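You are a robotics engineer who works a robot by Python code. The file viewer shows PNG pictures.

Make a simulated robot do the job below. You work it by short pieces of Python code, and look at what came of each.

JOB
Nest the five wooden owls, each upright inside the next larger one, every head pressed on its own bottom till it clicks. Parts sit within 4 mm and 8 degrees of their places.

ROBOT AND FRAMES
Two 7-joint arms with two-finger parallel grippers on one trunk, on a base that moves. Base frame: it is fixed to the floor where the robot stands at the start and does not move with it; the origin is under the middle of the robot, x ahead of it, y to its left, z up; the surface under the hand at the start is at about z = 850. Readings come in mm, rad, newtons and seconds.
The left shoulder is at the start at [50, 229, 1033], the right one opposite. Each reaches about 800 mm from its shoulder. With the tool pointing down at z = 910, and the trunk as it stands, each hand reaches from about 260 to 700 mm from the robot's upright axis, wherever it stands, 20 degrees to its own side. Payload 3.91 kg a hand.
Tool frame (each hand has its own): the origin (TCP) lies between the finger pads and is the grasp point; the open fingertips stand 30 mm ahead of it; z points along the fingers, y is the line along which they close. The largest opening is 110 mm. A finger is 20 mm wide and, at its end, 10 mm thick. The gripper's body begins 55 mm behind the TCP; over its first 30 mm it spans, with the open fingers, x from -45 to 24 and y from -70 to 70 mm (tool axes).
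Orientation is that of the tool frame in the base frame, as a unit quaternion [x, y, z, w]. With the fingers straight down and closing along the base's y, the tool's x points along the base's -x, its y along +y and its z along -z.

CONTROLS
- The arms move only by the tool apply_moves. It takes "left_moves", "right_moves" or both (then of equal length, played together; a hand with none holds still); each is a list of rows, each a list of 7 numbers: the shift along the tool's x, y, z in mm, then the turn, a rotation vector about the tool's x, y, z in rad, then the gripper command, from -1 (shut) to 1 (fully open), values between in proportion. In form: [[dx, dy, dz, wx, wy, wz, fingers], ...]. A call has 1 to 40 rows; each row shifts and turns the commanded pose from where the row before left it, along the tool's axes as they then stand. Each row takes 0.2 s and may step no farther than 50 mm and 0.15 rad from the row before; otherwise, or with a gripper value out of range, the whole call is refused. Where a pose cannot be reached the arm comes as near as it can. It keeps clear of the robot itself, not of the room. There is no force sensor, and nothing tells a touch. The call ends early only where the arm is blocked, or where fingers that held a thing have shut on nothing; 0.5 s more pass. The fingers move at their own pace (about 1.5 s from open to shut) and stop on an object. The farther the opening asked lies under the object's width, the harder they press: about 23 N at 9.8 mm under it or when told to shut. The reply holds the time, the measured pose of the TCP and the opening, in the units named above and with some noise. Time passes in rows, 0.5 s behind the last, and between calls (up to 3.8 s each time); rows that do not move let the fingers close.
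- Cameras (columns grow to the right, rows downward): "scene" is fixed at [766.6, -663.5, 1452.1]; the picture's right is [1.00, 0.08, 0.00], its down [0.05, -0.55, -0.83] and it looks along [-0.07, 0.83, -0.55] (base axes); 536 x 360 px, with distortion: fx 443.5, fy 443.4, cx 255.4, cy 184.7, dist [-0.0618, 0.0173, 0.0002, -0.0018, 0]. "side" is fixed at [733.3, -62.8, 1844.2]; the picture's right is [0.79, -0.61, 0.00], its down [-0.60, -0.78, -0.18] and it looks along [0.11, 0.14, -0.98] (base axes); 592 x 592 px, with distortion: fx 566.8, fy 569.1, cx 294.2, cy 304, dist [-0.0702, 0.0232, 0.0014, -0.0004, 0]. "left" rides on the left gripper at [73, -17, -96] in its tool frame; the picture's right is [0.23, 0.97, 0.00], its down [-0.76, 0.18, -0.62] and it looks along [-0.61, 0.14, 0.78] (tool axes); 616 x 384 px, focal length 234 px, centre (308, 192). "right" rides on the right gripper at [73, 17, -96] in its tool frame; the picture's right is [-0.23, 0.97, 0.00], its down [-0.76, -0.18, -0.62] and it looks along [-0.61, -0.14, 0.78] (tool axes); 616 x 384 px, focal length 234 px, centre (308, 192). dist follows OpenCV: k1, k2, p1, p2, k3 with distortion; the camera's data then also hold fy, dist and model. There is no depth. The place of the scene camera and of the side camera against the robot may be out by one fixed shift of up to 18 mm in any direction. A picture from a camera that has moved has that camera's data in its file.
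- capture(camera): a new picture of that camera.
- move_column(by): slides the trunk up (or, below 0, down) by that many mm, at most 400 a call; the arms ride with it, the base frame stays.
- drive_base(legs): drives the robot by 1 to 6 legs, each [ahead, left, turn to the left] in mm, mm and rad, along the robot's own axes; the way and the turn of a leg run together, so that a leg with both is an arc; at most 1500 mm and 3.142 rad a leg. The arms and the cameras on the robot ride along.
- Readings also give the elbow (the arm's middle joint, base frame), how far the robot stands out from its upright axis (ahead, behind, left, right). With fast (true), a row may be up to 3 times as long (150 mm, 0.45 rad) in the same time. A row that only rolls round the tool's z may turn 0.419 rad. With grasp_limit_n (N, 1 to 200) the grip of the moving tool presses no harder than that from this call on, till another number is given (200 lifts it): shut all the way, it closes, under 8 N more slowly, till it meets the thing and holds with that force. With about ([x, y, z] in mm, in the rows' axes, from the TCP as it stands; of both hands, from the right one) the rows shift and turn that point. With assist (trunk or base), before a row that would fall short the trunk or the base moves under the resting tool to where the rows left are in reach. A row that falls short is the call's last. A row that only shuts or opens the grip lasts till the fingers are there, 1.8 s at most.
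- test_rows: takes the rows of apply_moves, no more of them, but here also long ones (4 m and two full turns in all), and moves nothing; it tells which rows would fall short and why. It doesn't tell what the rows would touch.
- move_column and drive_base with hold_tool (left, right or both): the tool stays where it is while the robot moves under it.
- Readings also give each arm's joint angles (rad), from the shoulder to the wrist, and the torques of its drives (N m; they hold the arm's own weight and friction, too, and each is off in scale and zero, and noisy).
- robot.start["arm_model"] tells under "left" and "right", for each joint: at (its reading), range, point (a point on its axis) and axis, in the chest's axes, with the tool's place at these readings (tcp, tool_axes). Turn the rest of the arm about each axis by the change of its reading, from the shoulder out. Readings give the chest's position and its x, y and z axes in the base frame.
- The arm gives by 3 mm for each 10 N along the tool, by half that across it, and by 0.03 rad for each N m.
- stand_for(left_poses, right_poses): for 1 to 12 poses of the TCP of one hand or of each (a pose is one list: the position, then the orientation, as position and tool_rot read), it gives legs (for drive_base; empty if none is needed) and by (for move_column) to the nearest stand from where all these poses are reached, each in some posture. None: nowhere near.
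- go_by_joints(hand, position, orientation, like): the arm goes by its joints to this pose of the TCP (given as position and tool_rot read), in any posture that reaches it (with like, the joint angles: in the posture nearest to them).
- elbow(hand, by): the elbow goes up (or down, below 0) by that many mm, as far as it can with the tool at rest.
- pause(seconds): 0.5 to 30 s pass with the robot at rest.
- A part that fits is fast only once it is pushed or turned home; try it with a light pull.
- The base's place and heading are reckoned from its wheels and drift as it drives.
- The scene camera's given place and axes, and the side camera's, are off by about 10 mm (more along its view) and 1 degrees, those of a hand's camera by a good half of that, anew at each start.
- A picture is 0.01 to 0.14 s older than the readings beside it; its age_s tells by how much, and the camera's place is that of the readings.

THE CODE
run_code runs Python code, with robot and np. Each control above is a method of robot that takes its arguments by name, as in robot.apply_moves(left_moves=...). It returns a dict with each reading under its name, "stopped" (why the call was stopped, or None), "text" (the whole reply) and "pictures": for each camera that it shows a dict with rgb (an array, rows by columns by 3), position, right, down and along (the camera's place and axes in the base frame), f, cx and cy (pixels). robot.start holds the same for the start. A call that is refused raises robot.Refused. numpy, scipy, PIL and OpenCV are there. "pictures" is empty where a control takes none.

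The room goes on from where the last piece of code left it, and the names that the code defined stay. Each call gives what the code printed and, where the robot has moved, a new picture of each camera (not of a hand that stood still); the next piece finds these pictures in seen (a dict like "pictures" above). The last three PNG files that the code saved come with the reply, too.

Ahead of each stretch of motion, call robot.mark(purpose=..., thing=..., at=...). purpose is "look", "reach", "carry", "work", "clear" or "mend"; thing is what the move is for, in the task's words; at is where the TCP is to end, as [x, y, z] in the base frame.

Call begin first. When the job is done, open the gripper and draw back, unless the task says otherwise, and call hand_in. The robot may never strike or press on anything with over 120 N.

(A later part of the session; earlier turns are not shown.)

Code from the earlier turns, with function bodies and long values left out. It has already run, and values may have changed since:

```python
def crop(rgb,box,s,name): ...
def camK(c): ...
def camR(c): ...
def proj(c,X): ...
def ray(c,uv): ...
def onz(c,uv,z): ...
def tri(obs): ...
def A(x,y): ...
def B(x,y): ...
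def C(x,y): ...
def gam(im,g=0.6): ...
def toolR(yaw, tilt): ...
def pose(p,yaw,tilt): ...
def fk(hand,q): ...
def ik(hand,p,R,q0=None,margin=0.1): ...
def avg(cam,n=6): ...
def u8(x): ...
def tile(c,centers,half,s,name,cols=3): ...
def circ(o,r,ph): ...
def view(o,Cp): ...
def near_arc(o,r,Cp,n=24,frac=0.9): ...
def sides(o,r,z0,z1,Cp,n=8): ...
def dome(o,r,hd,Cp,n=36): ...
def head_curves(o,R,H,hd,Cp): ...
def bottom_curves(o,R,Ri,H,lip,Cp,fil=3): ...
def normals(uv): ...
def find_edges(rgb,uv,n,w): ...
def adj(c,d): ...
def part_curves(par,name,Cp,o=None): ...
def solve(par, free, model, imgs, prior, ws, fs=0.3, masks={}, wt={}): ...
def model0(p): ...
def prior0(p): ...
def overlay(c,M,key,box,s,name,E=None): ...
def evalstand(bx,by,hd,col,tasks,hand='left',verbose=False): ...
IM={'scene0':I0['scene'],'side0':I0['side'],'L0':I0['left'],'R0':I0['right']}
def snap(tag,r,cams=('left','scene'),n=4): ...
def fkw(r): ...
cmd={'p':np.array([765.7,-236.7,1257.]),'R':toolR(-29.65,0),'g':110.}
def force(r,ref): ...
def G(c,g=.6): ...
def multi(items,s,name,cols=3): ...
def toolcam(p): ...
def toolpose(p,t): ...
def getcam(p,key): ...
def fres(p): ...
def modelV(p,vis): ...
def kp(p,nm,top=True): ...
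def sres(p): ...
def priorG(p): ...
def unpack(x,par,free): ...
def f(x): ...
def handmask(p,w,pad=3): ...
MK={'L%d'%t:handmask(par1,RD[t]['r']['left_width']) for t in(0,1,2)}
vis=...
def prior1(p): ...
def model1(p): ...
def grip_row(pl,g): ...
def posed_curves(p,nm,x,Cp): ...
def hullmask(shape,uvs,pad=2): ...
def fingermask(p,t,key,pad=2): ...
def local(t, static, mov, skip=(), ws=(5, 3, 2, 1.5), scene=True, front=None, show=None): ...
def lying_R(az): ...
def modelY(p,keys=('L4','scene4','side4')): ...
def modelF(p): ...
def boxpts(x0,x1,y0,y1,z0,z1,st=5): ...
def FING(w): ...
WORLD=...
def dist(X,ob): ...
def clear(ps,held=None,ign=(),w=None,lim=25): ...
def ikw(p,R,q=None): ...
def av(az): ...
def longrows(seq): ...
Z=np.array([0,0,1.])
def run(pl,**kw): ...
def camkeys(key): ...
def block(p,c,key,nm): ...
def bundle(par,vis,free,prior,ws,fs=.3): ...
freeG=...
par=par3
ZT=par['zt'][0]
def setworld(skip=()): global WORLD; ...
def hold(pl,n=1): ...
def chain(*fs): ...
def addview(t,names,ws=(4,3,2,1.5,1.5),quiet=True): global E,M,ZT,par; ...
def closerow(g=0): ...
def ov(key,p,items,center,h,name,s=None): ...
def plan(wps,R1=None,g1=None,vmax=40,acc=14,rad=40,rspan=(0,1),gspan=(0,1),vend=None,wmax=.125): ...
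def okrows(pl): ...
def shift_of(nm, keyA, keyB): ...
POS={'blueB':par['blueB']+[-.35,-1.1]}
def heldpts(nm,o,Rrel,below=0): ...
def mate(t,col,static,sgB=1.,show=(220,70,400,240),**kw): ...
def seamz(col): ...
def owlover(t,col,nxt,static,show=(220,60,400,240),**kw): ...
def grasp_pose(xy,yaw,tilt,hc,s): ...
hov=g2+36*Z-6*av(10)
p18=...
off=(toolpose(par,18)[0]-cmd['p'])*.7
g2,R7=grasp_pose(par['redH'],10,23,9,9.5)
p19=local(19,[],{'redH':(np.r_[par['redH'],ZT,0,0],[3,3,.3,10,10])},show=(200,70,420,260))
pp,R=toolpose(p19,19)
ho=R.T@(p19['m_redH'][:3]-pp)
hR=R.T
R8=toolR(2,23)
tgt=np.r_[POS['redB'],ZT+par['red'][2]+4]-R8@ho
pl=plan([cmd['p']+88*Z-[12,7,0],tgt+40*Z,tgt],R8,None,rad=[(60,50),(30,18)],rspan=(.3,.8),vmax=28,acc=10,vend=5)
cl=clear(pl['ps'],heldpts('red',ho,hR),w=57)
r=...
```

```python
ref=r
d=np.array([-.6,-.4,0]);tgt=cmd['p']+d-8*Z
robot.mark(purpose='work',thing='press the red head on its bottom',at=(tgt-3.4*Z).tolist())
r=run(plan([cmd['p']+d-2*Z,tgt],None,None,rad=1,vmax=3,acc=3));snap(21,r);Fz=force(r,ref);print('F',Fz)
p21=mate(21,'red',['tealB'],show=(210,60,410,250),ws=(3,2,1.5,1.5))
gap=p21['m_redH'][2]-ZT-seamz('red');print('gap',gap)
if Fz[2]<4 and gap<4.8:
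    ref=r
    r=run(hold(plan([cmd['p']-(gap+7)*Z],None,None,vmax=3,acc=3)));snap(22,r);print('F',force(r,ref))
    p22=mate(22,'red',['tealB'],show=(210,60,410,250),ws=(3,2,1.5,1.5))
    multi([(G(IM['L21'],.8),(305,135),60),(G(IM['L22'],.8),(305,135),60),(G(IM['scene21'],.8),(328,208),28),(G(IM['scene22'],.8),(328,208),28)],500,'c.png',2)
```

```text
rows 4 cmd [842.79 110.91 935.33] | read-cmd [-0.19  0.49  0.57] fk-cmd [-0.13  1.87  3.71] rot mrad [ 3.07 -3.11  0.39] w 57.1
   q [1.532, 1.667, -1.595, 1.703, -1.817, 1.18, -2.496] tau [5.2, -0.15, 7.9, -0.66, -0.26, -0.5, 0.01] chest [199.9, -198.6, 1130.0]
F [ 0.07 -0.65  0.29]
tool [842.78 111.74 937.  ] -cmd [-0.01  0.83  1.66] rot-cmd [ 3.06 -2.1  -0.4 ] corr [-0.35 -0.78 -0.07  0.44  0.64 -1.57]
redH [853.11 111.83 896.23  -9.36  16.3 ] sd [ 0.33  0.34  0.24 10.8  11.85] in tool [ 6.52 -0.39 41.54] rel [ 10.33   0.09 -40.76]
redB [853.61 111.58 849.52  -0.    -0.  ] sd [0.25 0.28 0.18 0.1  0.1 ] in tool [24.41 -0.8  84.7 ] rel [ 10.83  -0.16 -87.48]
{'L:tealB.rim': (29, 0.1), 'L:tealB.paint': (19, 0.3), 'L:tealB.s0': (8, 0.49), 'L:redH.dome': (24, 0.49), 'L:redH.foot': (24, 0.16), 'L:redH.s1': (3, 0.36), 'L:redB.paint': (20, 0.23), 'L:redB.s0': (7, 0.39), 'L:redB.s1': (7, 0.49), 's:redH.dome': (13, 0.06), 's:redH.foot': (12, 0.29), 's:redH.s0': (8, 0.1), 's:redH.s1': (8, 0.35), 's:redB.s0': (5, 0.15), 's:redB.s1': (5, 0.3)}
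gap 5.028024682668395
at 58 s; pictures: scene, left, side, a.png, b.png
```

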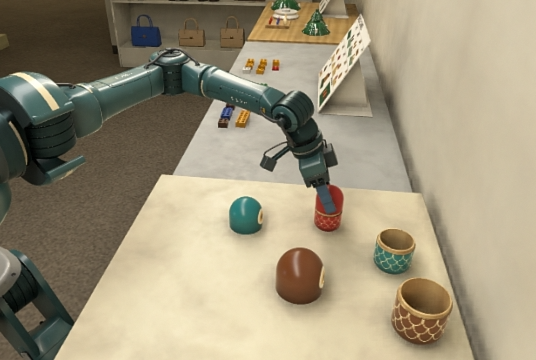

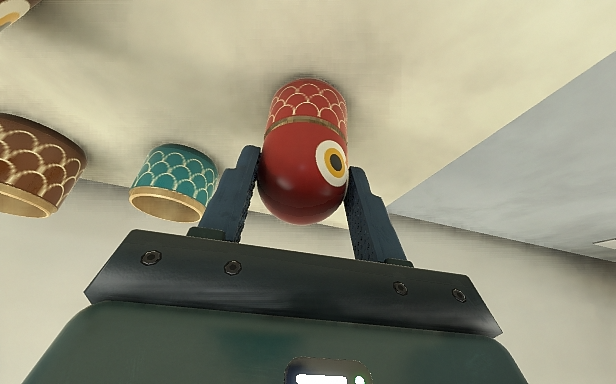

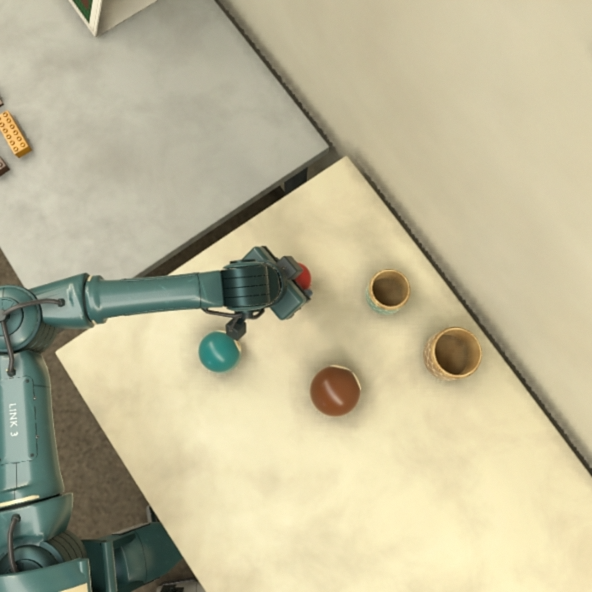

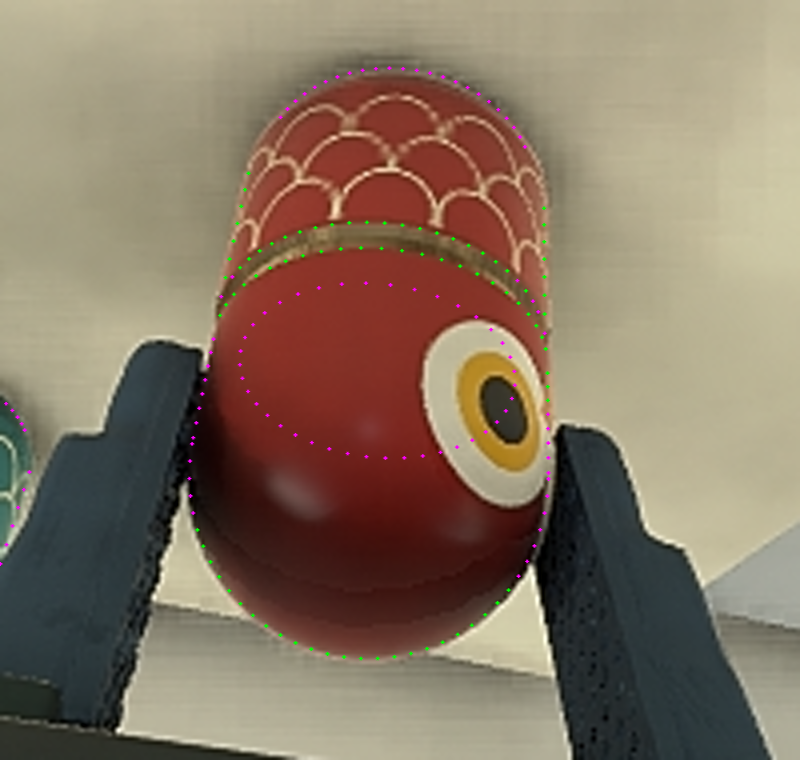

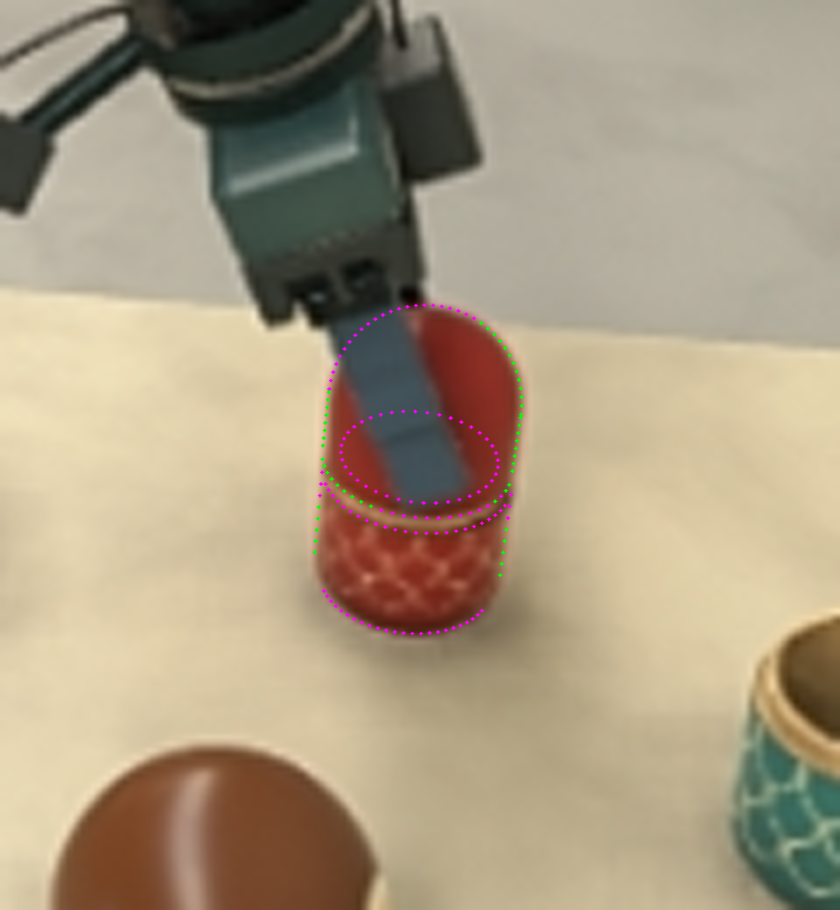

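```python
ref=r
r=run(hold(plan([cmd['p']-(gap+7)*Z],None,None,vmax=3,acc=3)));snap(22,r);print('F',force(r,ref))
p22=mate(22,'red',['tealB'],show=(210,60,410,250),ws=(3,2,1.5,1.5))
multi([(G(IM['L21'],.8),(305,135),60),(G(IM['L22'],.8),(305,135),60),(G(IM['scene21'],.8),(328,208),28),(G(IM['scene22'],.8),(328,208),28)],500,'c.png',2)
```

```text
rows 7 cmd [842.79 110.91 923.31] | read-cmd [-0.69  0.29  8.29] fk-cmd [0.8  0.31 9.5 ] rot mrad [  1.77 -17.66  -1.95] w 57.1
   q [1.517, 1.667, -1.604, 1.709, -1.831, 1.147, -2.48] tau [1.39, -1.11, 2.08, -0.21, 0.92, -0.09, -0.1] chest [200.4, -198.0, 1131.0]
F [-0.24  1.58 13.59]
tool [843.35 111.14 931.29] -cmd [0.55 0.23 7.99] rot-cmd [  2.62 -16.06  -1.13] corr [ 0.17 -0.26 -0.31 -0.06  0.36 -0.31]
redH [853.21 111.03 891.08  -0.52  -1.7 ] sd [ 0.35  0.32  0.26  9.96 13.72] in tool [ 7.3  -0.52 40.76] rel [  9.86  -0.11 -40.22]
redB [854.57 111.37 849.63   0.     0.  ] sd [0.41 0.3  0.2  0.1  0.1 ] in tool [22.86 -0.31 79.2 ] rel [ 11.22   0.23 -81.67]
{'L:tealB.rim': (29, 0.11), 'L:tealB.paint': (19, 0.2), 'L:tealB.s0': (8, 0.51), 'L:redH.dome': (24, 0.35), 'L:redH.foot': (13, 0.34), 'L:redH.s1': (3, 0.31), 'L:redB.s0': (5, 0.28), 'L:redB.s1': (5, 0.6), 's:redH.dome': (12, 0.1), 's:redH.foot': (12, 0.53), 's:redH.s0': (8, 0.13), 's:redH.s1': (7, 0.49), 's:redB.s0': (4, 0.56), 's:redB.s1': (4, 0.14)}
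at 60 s; pictures: scene, left, side, a.png, b.png, c.png
```

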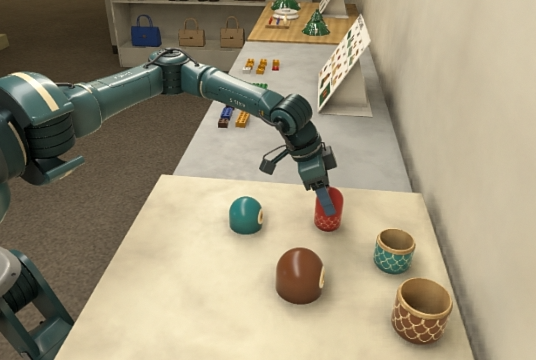

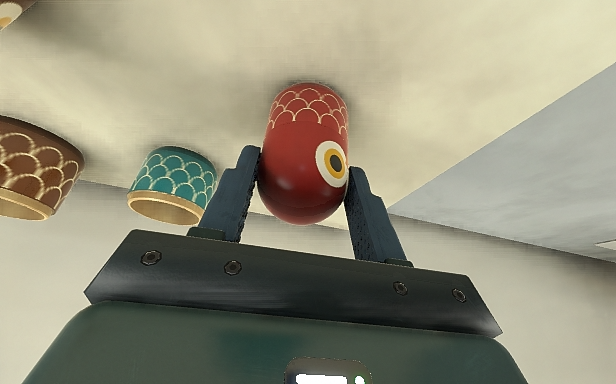

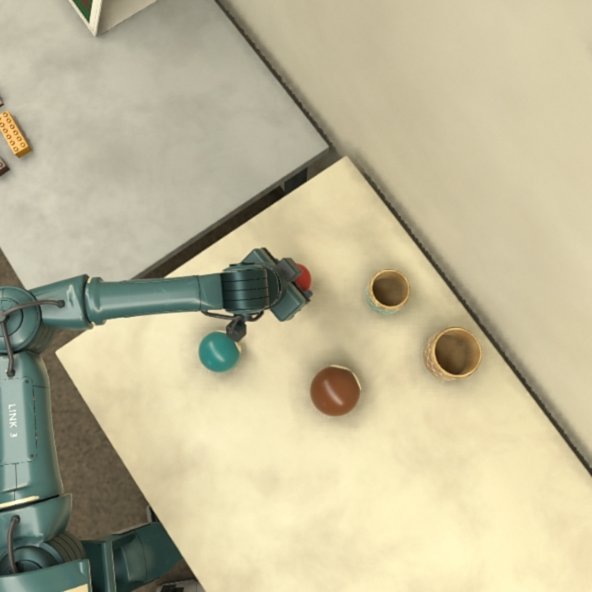

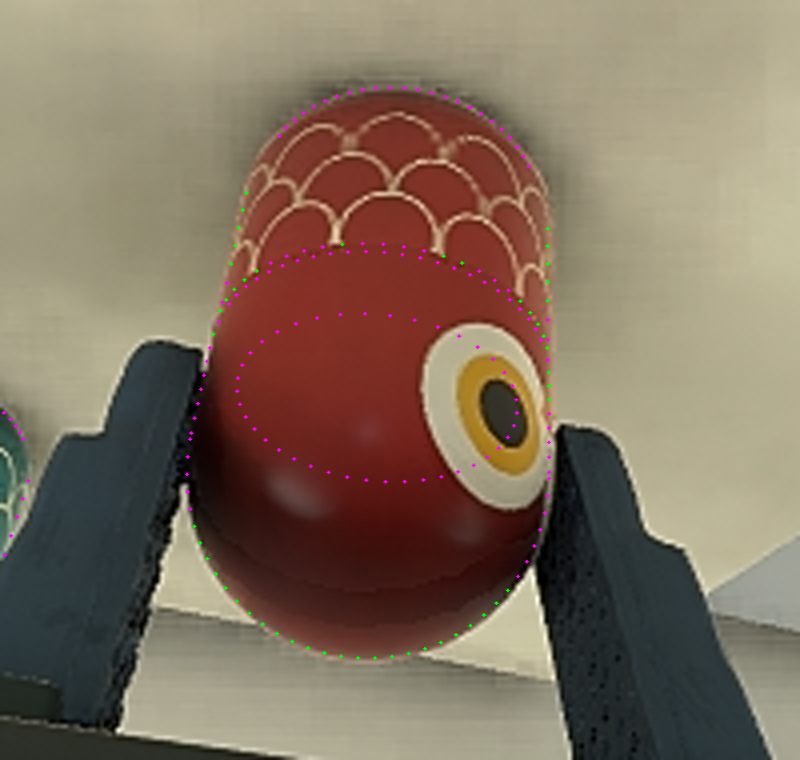

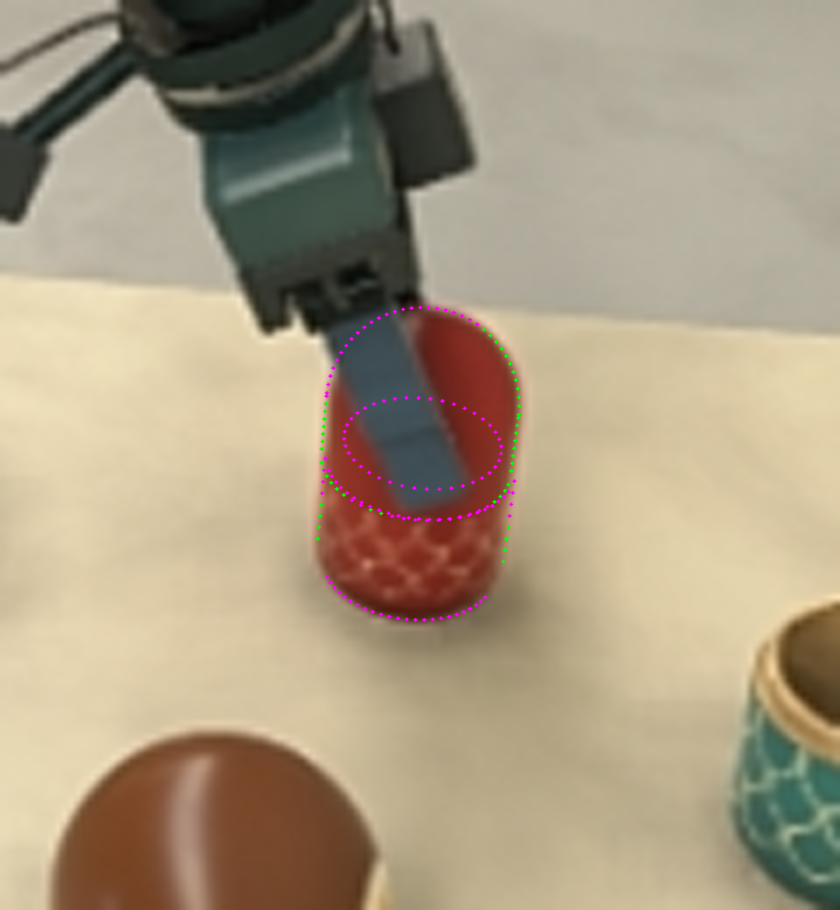

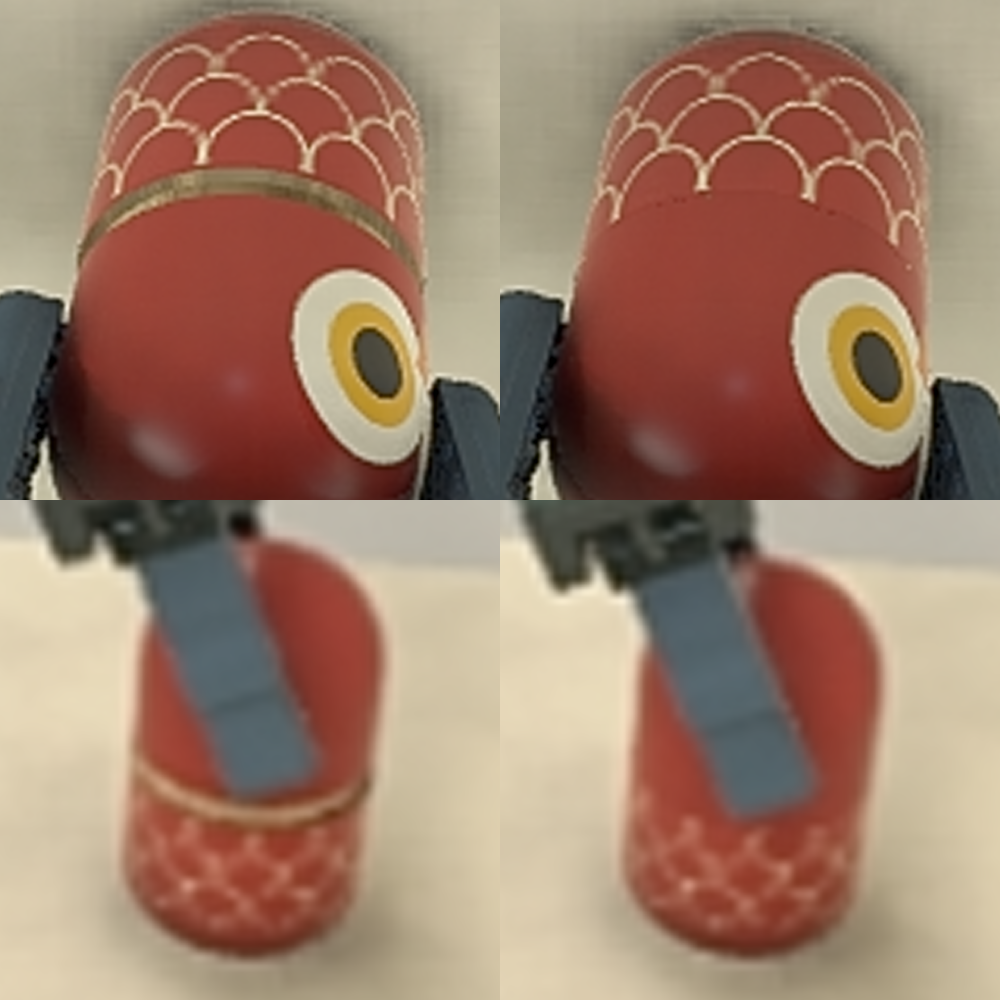

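```python
tgt=cmd['p']+[0,0,22]
robot.mark(purpose='work',thing='light pull on the red head',at=tgt.tolist())
r=run(plan([tgt],None,None,vmax=8,acc=5));snap(23,r);print('F',force(r,ref))
_pc=part_curves
def part_curves(par,name,Cp,o=None):
    if name[-1]!='O': return _pc(par,name,Cp,o)
    R,Ri,Hb,Hh,hd=par[name[:-1]];H=Hb-par['lip'][0]+Hh;s=sides(o,R,o[2]+.55*R,o[2]+H-hd,Cp,24)
    return {'dome':dome(o+[0,0,H-hd],R,hd,Cp),'s0':s[0],'s1':s[1],'base':near_arc(o+[0,0,2],R*.88,Cp,frac=.9)}
pp,R=toolpose(p22,22);fo=R.T@(np.r_[POS['redB'],ZT]-pp);hR=R.T
def owlfit(t,col,nxt,static,show=(200,40,420,250),**kw):
    pp,R=toolpose(par,t);a=R@hR[:,2];mv={col+'O':(np.r_[pp+R@fo,-a[1]*1000,a[0]*1000],[1.5,1.5,1,10,10])}
    if nxt: mv[nxt+'B']=(np.r_[POS[nxt+'B'],ZT,0,0],[.4,.4,.2,.1,.1])
    return local(t,static,mv,show=show,ws=(3,2,1.5,1.5),**kw)
p23=owlfit(23,'red',None,['tealB','brownB'])
multi([(G(IM['L22'],.8),(305,135),60),(G(IM['L23'],.8),(305,135),60),(G(IM['scene22'],.8),(328,205),32),(G(IM['scene23'],.8),(328,205),32)],500,'c.png',2)
```

```text
rows 5 cmd [842.79 110.91 945.31] | read-cmd [ 0.01 -0.21 -1.11] fk-cmd [-1.16  0.78  3.24] rot mrad [ 3.41  0.81 -1.56] w 57.1
   q [1.531, 1.669, -1.564, 1.709, -1.81, 1.211, -2.499] tau [6.31, -0.4, 8.94, 0.08, -0.46, -0.47, 0.02] chest [201.2, -198.1, 1130.3]
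F [ 1.75  1.03 -3.48]
tool [842.51 110.96 946.17] -cmd [-0.28  0.05  0.86] rot-cmd [ 1.49 -0.5  -2.14] corr [-0.09 -0.04  0.23 -1.52 -0.68 -1.36]
redO [852.04 110.88 864.18  -1.82  11.02] sd [0.4  0.32 0.22 4.   7.75] in tool [23.31 -0.52 79.18] rel [  9.53  -0.08 -81.99]
{'L:tealB.rim': (31, 0.14), 'L:tealB.paint': (19, 0.17), 'L:tealB.s0': (8, 0.58), 'L:brownB.rim': (19, 0.24), 'L:brownB.paint': (13, 0.12), 'L:brownB.s1': (8, 0.48), 'L:redO.dome': (24, 0.2), 'L:redO.s0': (14, 0.12), 'L:redO.s1': (17, 0.31), 's:redO.dome': (13, 0.07), 's:redO.s0': (24, 0.06), 's:redO.s1': (23, 0.26)}
at 61 s; pictures: scene, left, side, a.png, b.png, c.png
```

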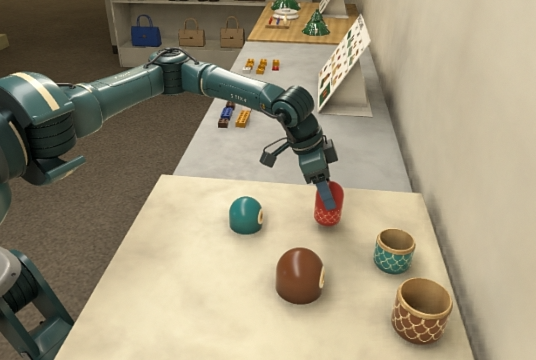

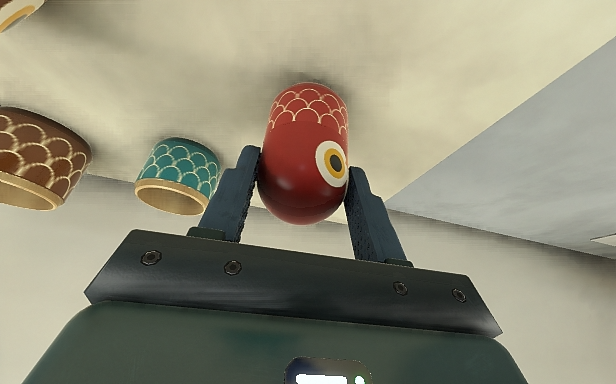

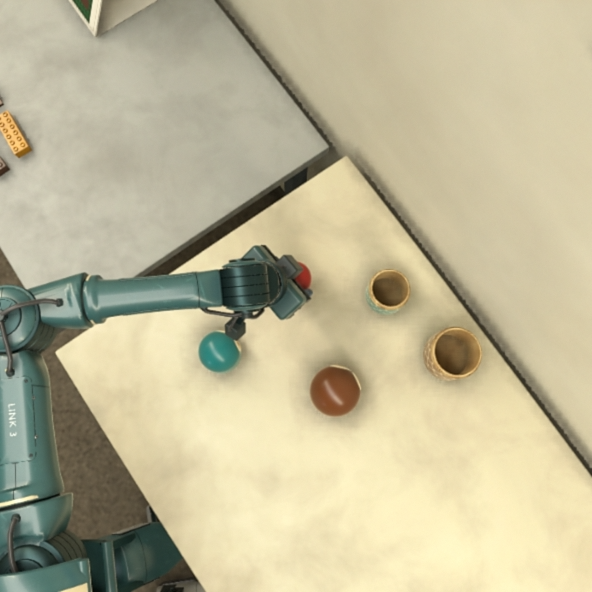

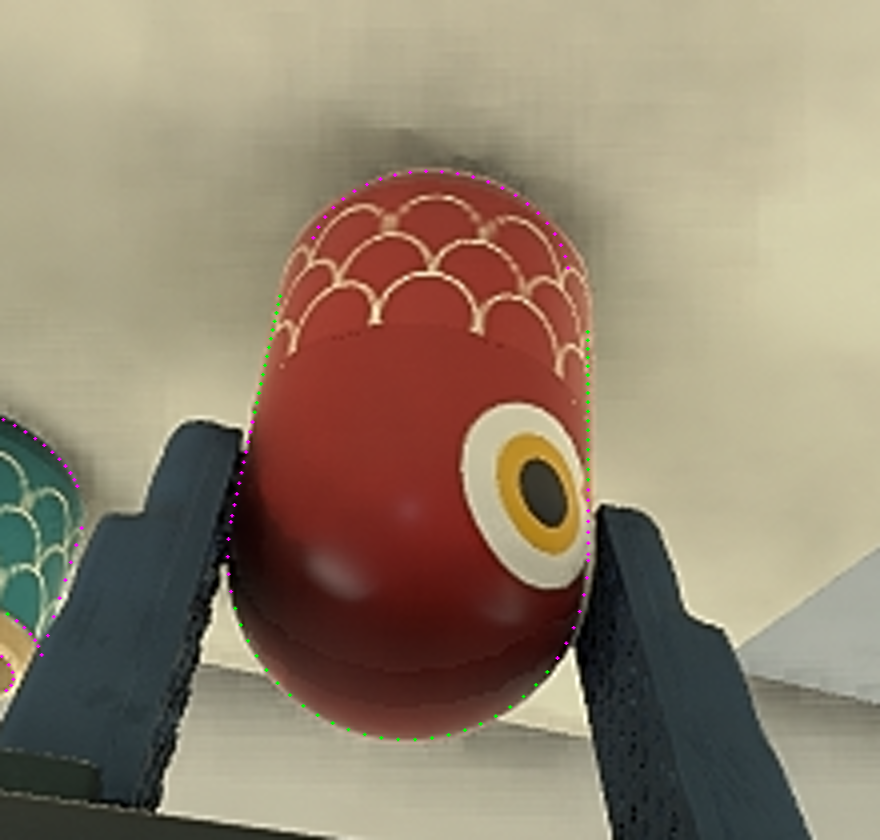

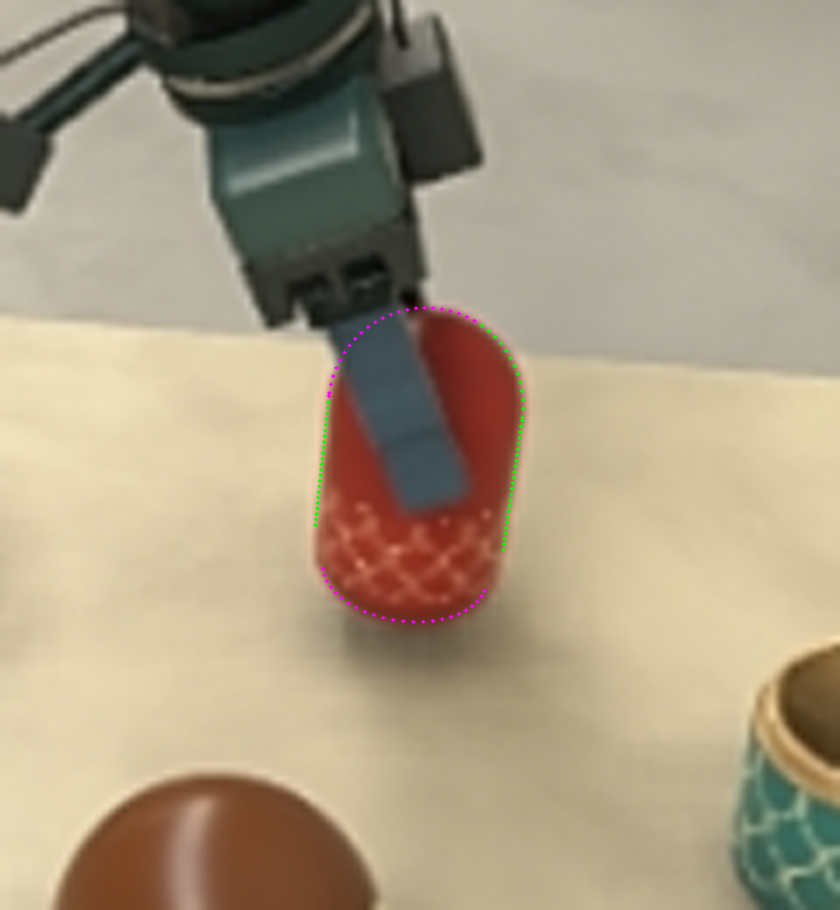

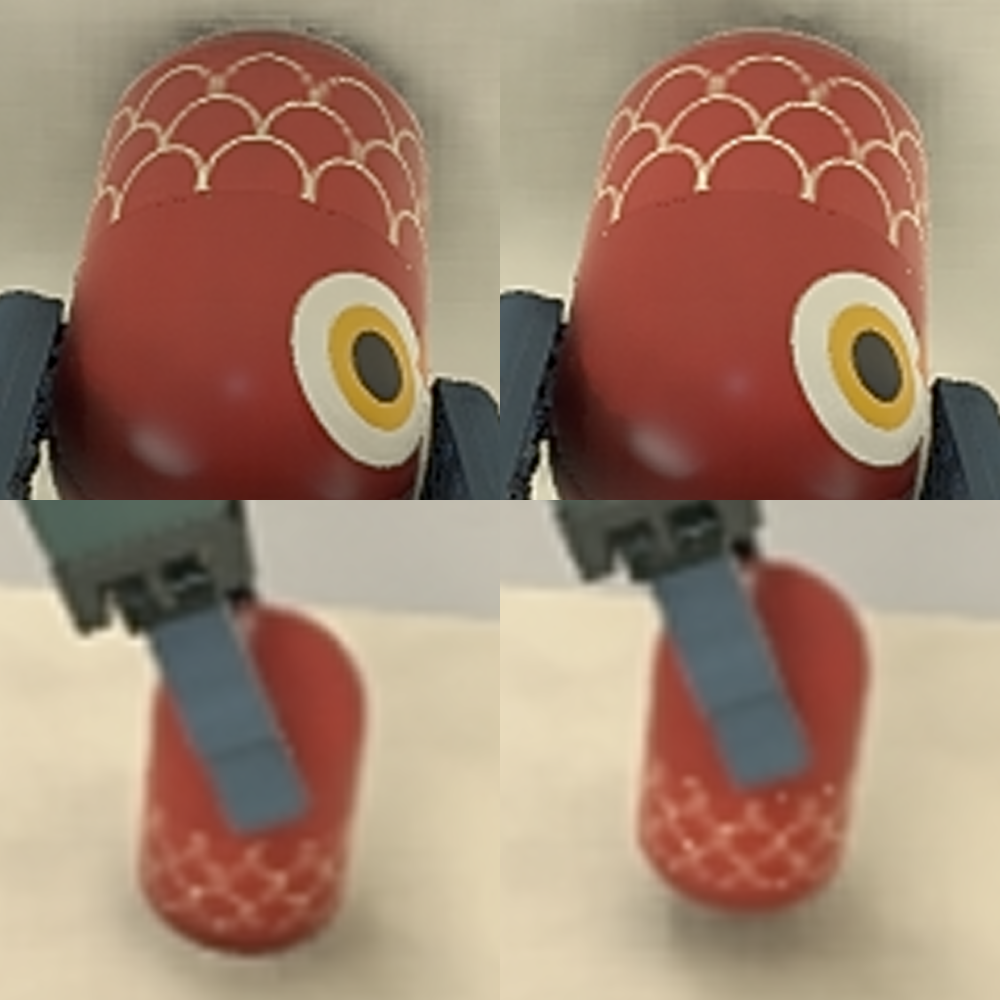

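```python
pp,R=toolpose(p23,23);fo=R.T@(p23['m_redO'][:3]-pp)
setworld(['blueH','blueB','redH','redB']);POS['tealB']=par['tealB'].copy()
R9=toolR(-3,23.6);tgt=np.r_[POS['tealB'],ZT+par['teal'][2]+5]-R9@fo-[.8,0,.6]
pl=plan([cmd['p']+64*Z+[15,-14,0],tgt+20*Z,tgt],R9,None,rad=[(55,60),(28,12)],rspan=(.1,.8),vmax=26,acc=9,vend=5)
cl=clear(pl['ps'],heldpts('red',fo+hR[:,2]*seamz('red'),hR,seamz('red')),w=57);print(cl)
if okrows(pl) and min(cl.values())>1.5:
    robot.mark(purpose='carry',thing='red owl into the teal bottom',at=(tgt-54*Z).tolist())
    r=run(pl);snap(24,r)
    p24=owlfit(24,'red','teal',['brownB'])
```

```text
{'held-table': 16.9, 'held-tealB': 4.2}
13 every row is in reach
rows 13 cmd [962.06   0.93 996.66] | read-cmd [-0.06 -0.53  0.04] fk-cmd [-0.8   0.35  1.65] rot mrad [ 1.96 -0.98  3.76] w 57.1
   q [1.59, 1.147, -1.463, 1.176, -1.813, 1.33, -2.632] tau [10.91, -1.01, 7.7, -0.38, -0.24, -0.64, -0.05] chest [201.3, -198.2, 1130.3]
tool [962.35  -0.28 996.14] -cmd [ 0.3  -1.2  -0.52] rot-cmd [2.45 0.14 3.2 ] corr [ 0.23 -1.07 -0.92  0.08  0.53 -0.96]
redO [972.39  -0.36 914.58   7.62   0.5 ] sd [0.36 0.24 0.22 3.83 7.25] in tool [23.44  0.21 78.76] rel [ 10.03  -0.08 -81.56]
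tealB [973.24  -0.68 849.79   0.     0.  ] sd [0.15 0.16 0.16 0.1  0.1 ] in tool [ 48.58  -0.23 138.48] rel [  10.88   -0.4  -146.35]
{'L:brownB.rim': (40, 0.22), 'L:brownB.paint': (24, 0.21), 'L:brownB.s0': (5, 0.44), 'L:brownB.s1': (8, 0.93), 'L:redO.dome': (24, 0.14), 'L:redO.s0': (14, 0.95), 'L:redO.s1': (17, 0.2), 'L:tealB.rim': (21, 0.09), 'L:tealB.paint': (24, 0.23), 'L:tealB.s0': (8, 0.88), 'L:tealB.s1': (8, 0.62), 's:redO.dome': (11, 0.05), 's:redO.s0': (24, 0.09), 's:redO.s1': (23, 0.25), 's:tealB.rim': (21, 0.13), 's:tealB.paint': (24, 0.45), 's:tealB.s0': (8, 0.16), 's:tealB.s1': (8, 0.25)}
at 64 s; pictures: scene, left, side, a.png, b.png
```

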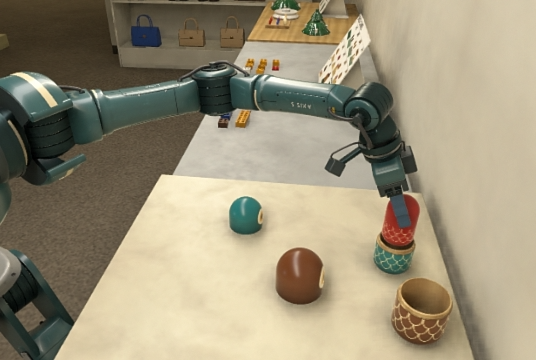

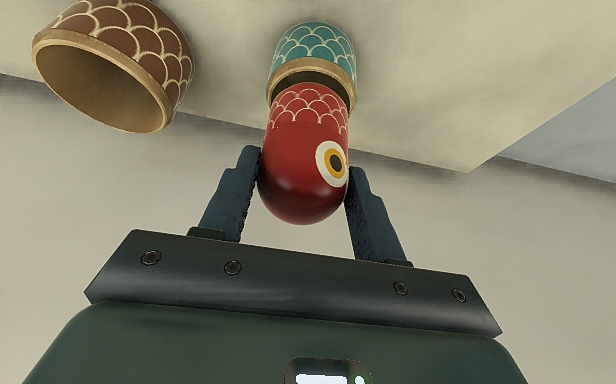

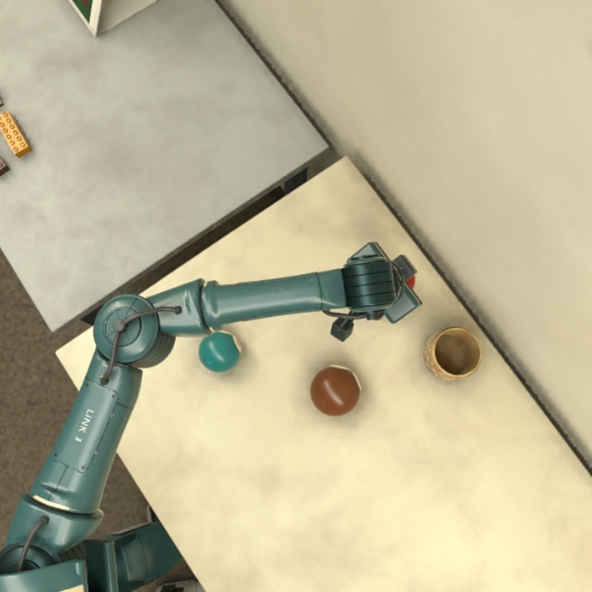

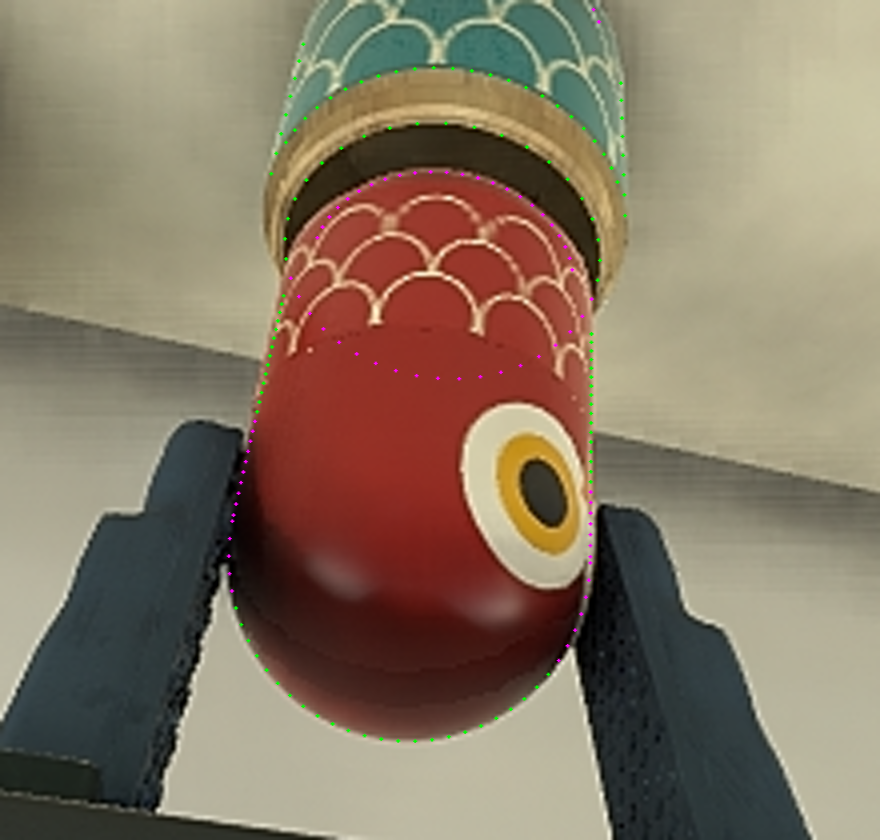

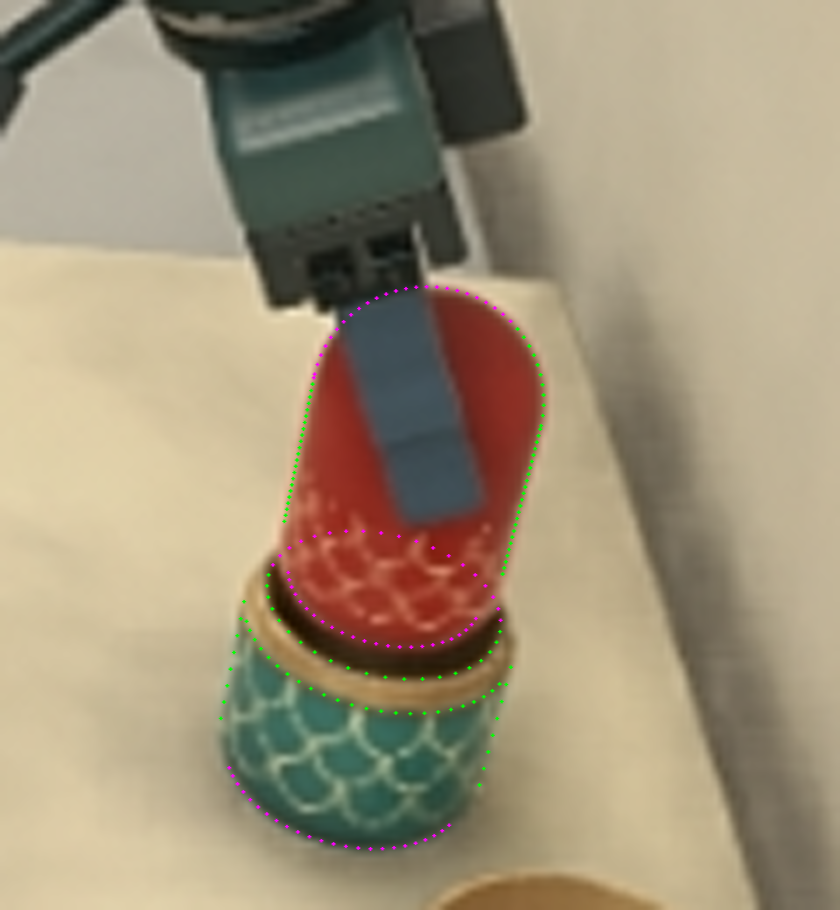

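```python
ref=r
d=np.array([.5,-.2,0]);tgt=cmd['p']+d-53.6*Z
robot.mark(purpose='carry',thing='red owl into the teal bottom',at=tgt.tolist())
r=run(plan([cmd['p']+d-4*Z,tgt],None,None,rad=2,vmax=10,acc=5));Fz=force(r,ref);print('F',Fz)
if Fz[2]<5 and not r['stopped']:
    robot.mark(purpose='clear',thing='red owl',at=tgt.tolist())
    r=run(closerow(64))
snap(25,r)
p25=local(25,['brownB'],{'redO':(np.r_[POS['tealB'],ZT+6,0,0],[2,2,3,3,3]),'tealB':(np.r_[POS['tealB'],ZT,0,0],[2,2,.2,.1,.1])},show=(200,40,420,250),skip=[('redO','s0'),('redO','s1')],ws=(3,2,1.5,1.5),front=[])
```

```text
rows 8 cmd [962.56   0.73 943.06] | read-cmd [-1.26  1.27  0.74] fk-cmd [-1.74  0.52  2.28] rot mrad [ 3.91 -1.03  4.17] w 57.1
   q [1.484, 1.155, -1.484, 1.187, -1.815, 1.208, -2.602] tau [10.47, 0.56, 7.96, -0.47, -0.23, -0.66, -0.09] chest [201.2, -198.1, 1130.3]
F [ 2.1  -1.95 -0.88]
rows 1 cmd [962.56   0.73 943.06] | read-cmd [-0.76 -0.23  1.34] fk-cmd [-1.36  0.42  3.33] rot mrad [ 0.49 -1.35 -8.85] w 64.3
   q [1.485, 1.155, -1.482, 1.185, -1.812, 1.208, -2.615] tau [10.87, 0.64, 7.13, 0.01, -0.27, -0.5, 0.04] chest [201.1, -198.2, 1130.4]
tool [961.59  -0.17 944.76] -cmd [-0.97 -0.89  1.7 ] rot-cmd [ 2.98 -0.32 -6.95] corr [-0.08 -0.95  0.2   1.28  0.39 -0.98]
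redO [971.18  -0.84 855.5    0.12  -0.3 ] sd [0.48 0.27 0.26 2.99 2.99] in tool [26.94 -0.37 85.64] rel [  9.59  -0.67 -89.26]
tealB [973.42  -0.73 849.64  -0.     0.  ] sd [0.17 0.19 0.15 0.1  0.1 ] in tool [27.25 -0.15 91.9 ] rel [ 11.83  -0.56 -95.12]
{'L:brownB.rim': (32, 0.27), 'L:brownB.paint': (22, 0.24), 'L:brownB.s0': (5, 0.28), 'L:brownB.s1': (8, 0.72), 'L:redO.dome': (31, 0.12), 'L:tealB.rim': (28, 0.35), 'L:tealB.paint': (22, 0.18), 'L:tealB.s0': (8, 0.71), 'L:tealB.s1': (8, 0.13), 's:redO.dome': (12, 0.23), 's:tealB.rim': (18, 0.22), 's:tealB.paint': (20, 0.45), 's:tealB.s0': (8, 0.21), 's:tealB.s1': (8, 0.22)}
at 67 s; pictures: scene, left, side, a.png, b.png
```

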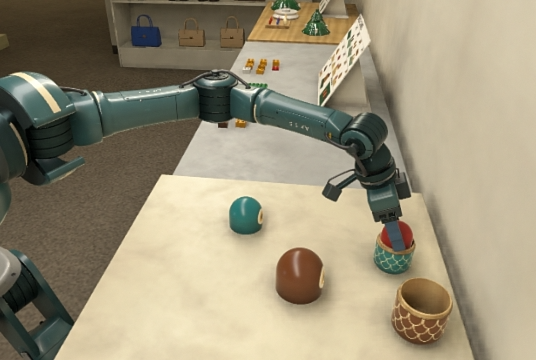

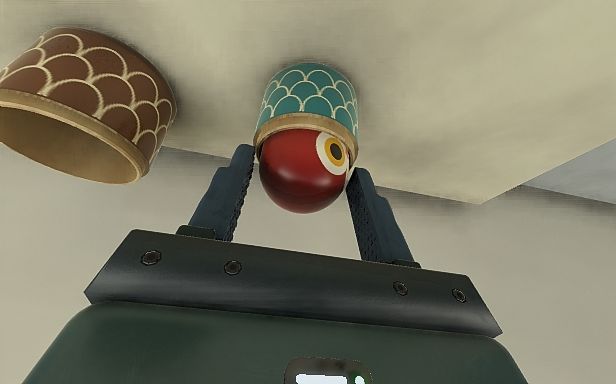

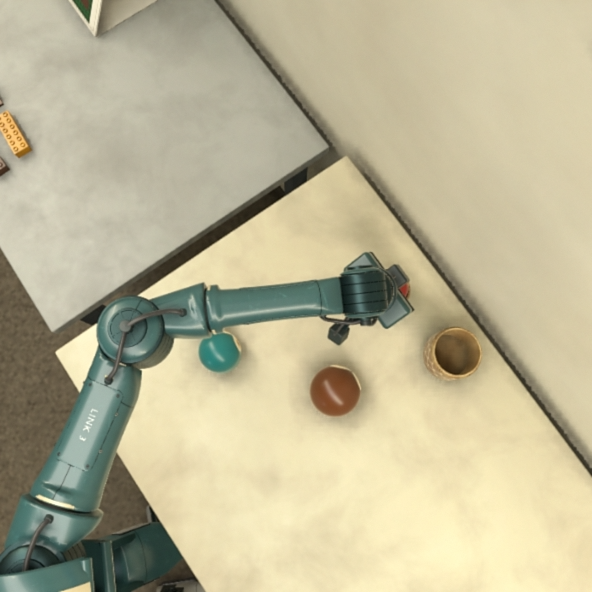

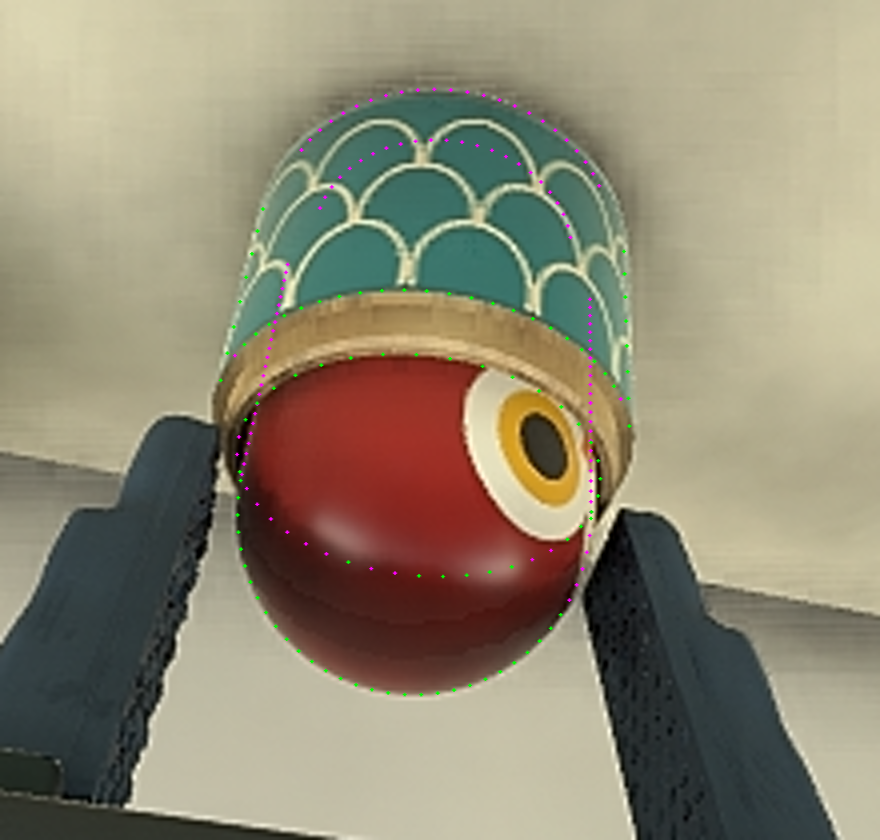

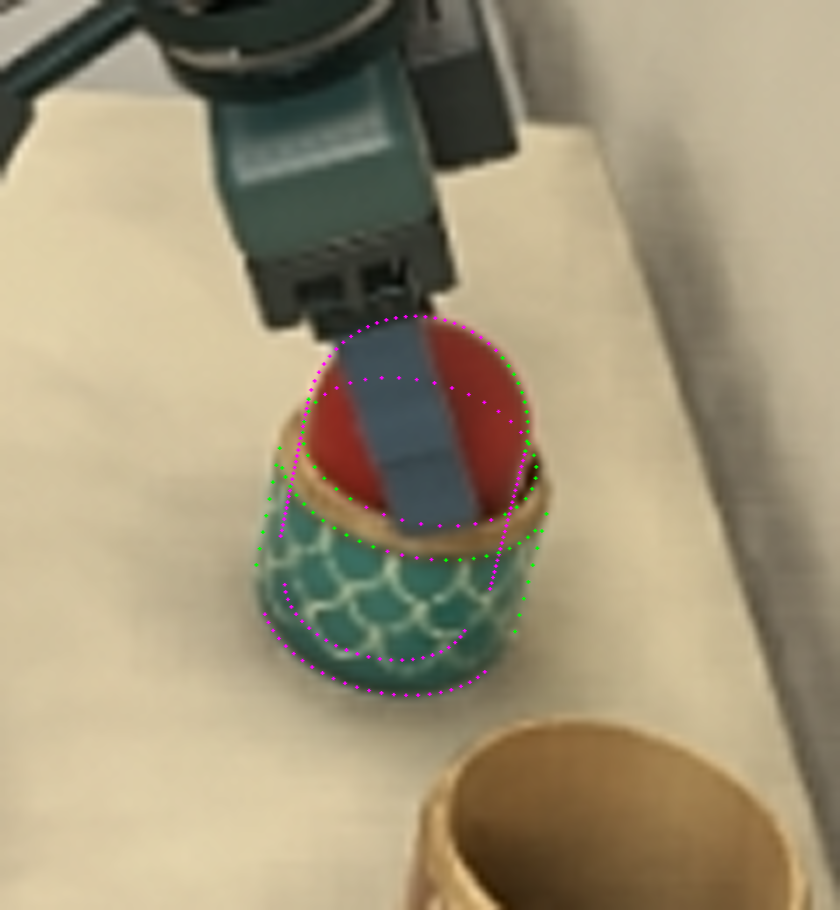

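```python
WORLD['inner']=(p25['m_redO'][:2],28.5,98.5,True)
g3,R10=grasp_pose(par['tealH'],-8,21,15,8)
hov=g3+40*Z
pl=plan([cmd['p']+58*Z-[14,0,0],hov+48*Z,hov],R10,92,rad=[(32,60),(90,40)],rspan=(.15,.9),gspan=(0,.5),vmax=34,acc=11,vend=8)
cl=clear(pl['ps']+[(g3,R10,84)]);print(cl,ikw(g3,R10))
print(robot.test_rows(left_moves=longrows([(cmd['p']+58*Z,cmd['R']),(hov,R10),(g3,R10),(g3+110*Z,R10),(grasp_pose(POS['tealB'],-8,21,125,8)),grasp_pose(POS['tealB'],-8,21,60,8),grasp_pose(par['brownB'],-15,21,165,8),grasp_pose(par['brownB'],-15,21,72,8)]))['text'])
if okrows(pl) and min(cl.values())>1.5:
    robot.mark(purpose='reach',thing='teal head',at=g3.tolist())
    r=run(pl);snap(26,r,('left','scene','side'))
    p26=local(26,['brownH'],{'tealH':(np.r_[par['tealH'],ZT,0,0],[.5,.5,.3,.1,.1])})
    print(shift_of('tealB','side0','side26'),shift_of('tealB','scene0','scene26'))
```

```text
{'fing-table': 15.0, 'fing-tealB': 6.2, 'fing-tealH': 6.5, 'fing-inner': 2.9} (array([ 0.77,  2.13, -1.32,  2.3 , -1.89,  0.7 , -2.32]), np.float64(0.0), 286, array([ 408.,  262., 1241.]))
every row is in reach
15 every row is in reach
rows 15 cmd [671.4   99.12 936.22] | read-cmd [-0.9   1.58  1.58] fk-cmd [-1.09  1.63  4.71] rot mrad [-1.9   1.74 -3.24] w 91.1
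   q [1.562, 2.149, -1.623, 2.32, -1.806, 1.213, -2.553] tau [0.52, -0.49, 6.17, 0.26, -0.28, -0.59, 0.06] chest [201.2, -199.6, 1129.4]
tool [671.06 100.7  937.18] -cmd [-0.34  1.58  0.97] rot-cmd [-1.65  1.54 -2.26] corr [ 0.27  0.06 -1.13  0.51  0.05  0.58]
tealH [679.22  98.09 849.56   0.     0.  ] sd [0.2  0.22 0.18 0.1  0.1 ] in tool [23.4  -1.26 84.87] rel [  8.16  -2.6  -87.63]
{'L:brownH.dome': (17, 0.08), 'L:brownH.foot': (16, 0.1), 'L:brownH.s0': (8, 0.2), 'L:tealH.dome': (36, 0.15), 'L:tealH.foot': (24, 0.25), 'L:tealH.s0': (8, 0.74), 'L:tealH.s1': (8, 0.65), 's:tealH.dome': (19, 0.13), 's:tealH.foot': (24, 0.07), 's:tealH.s0': (8, 0.33), 's:tealH.s1': (7, 0.03)}
[-0.69  0.03] [0.04 0.02]
at 70 s; pictures: scene, left, side, a.png, b.png
```

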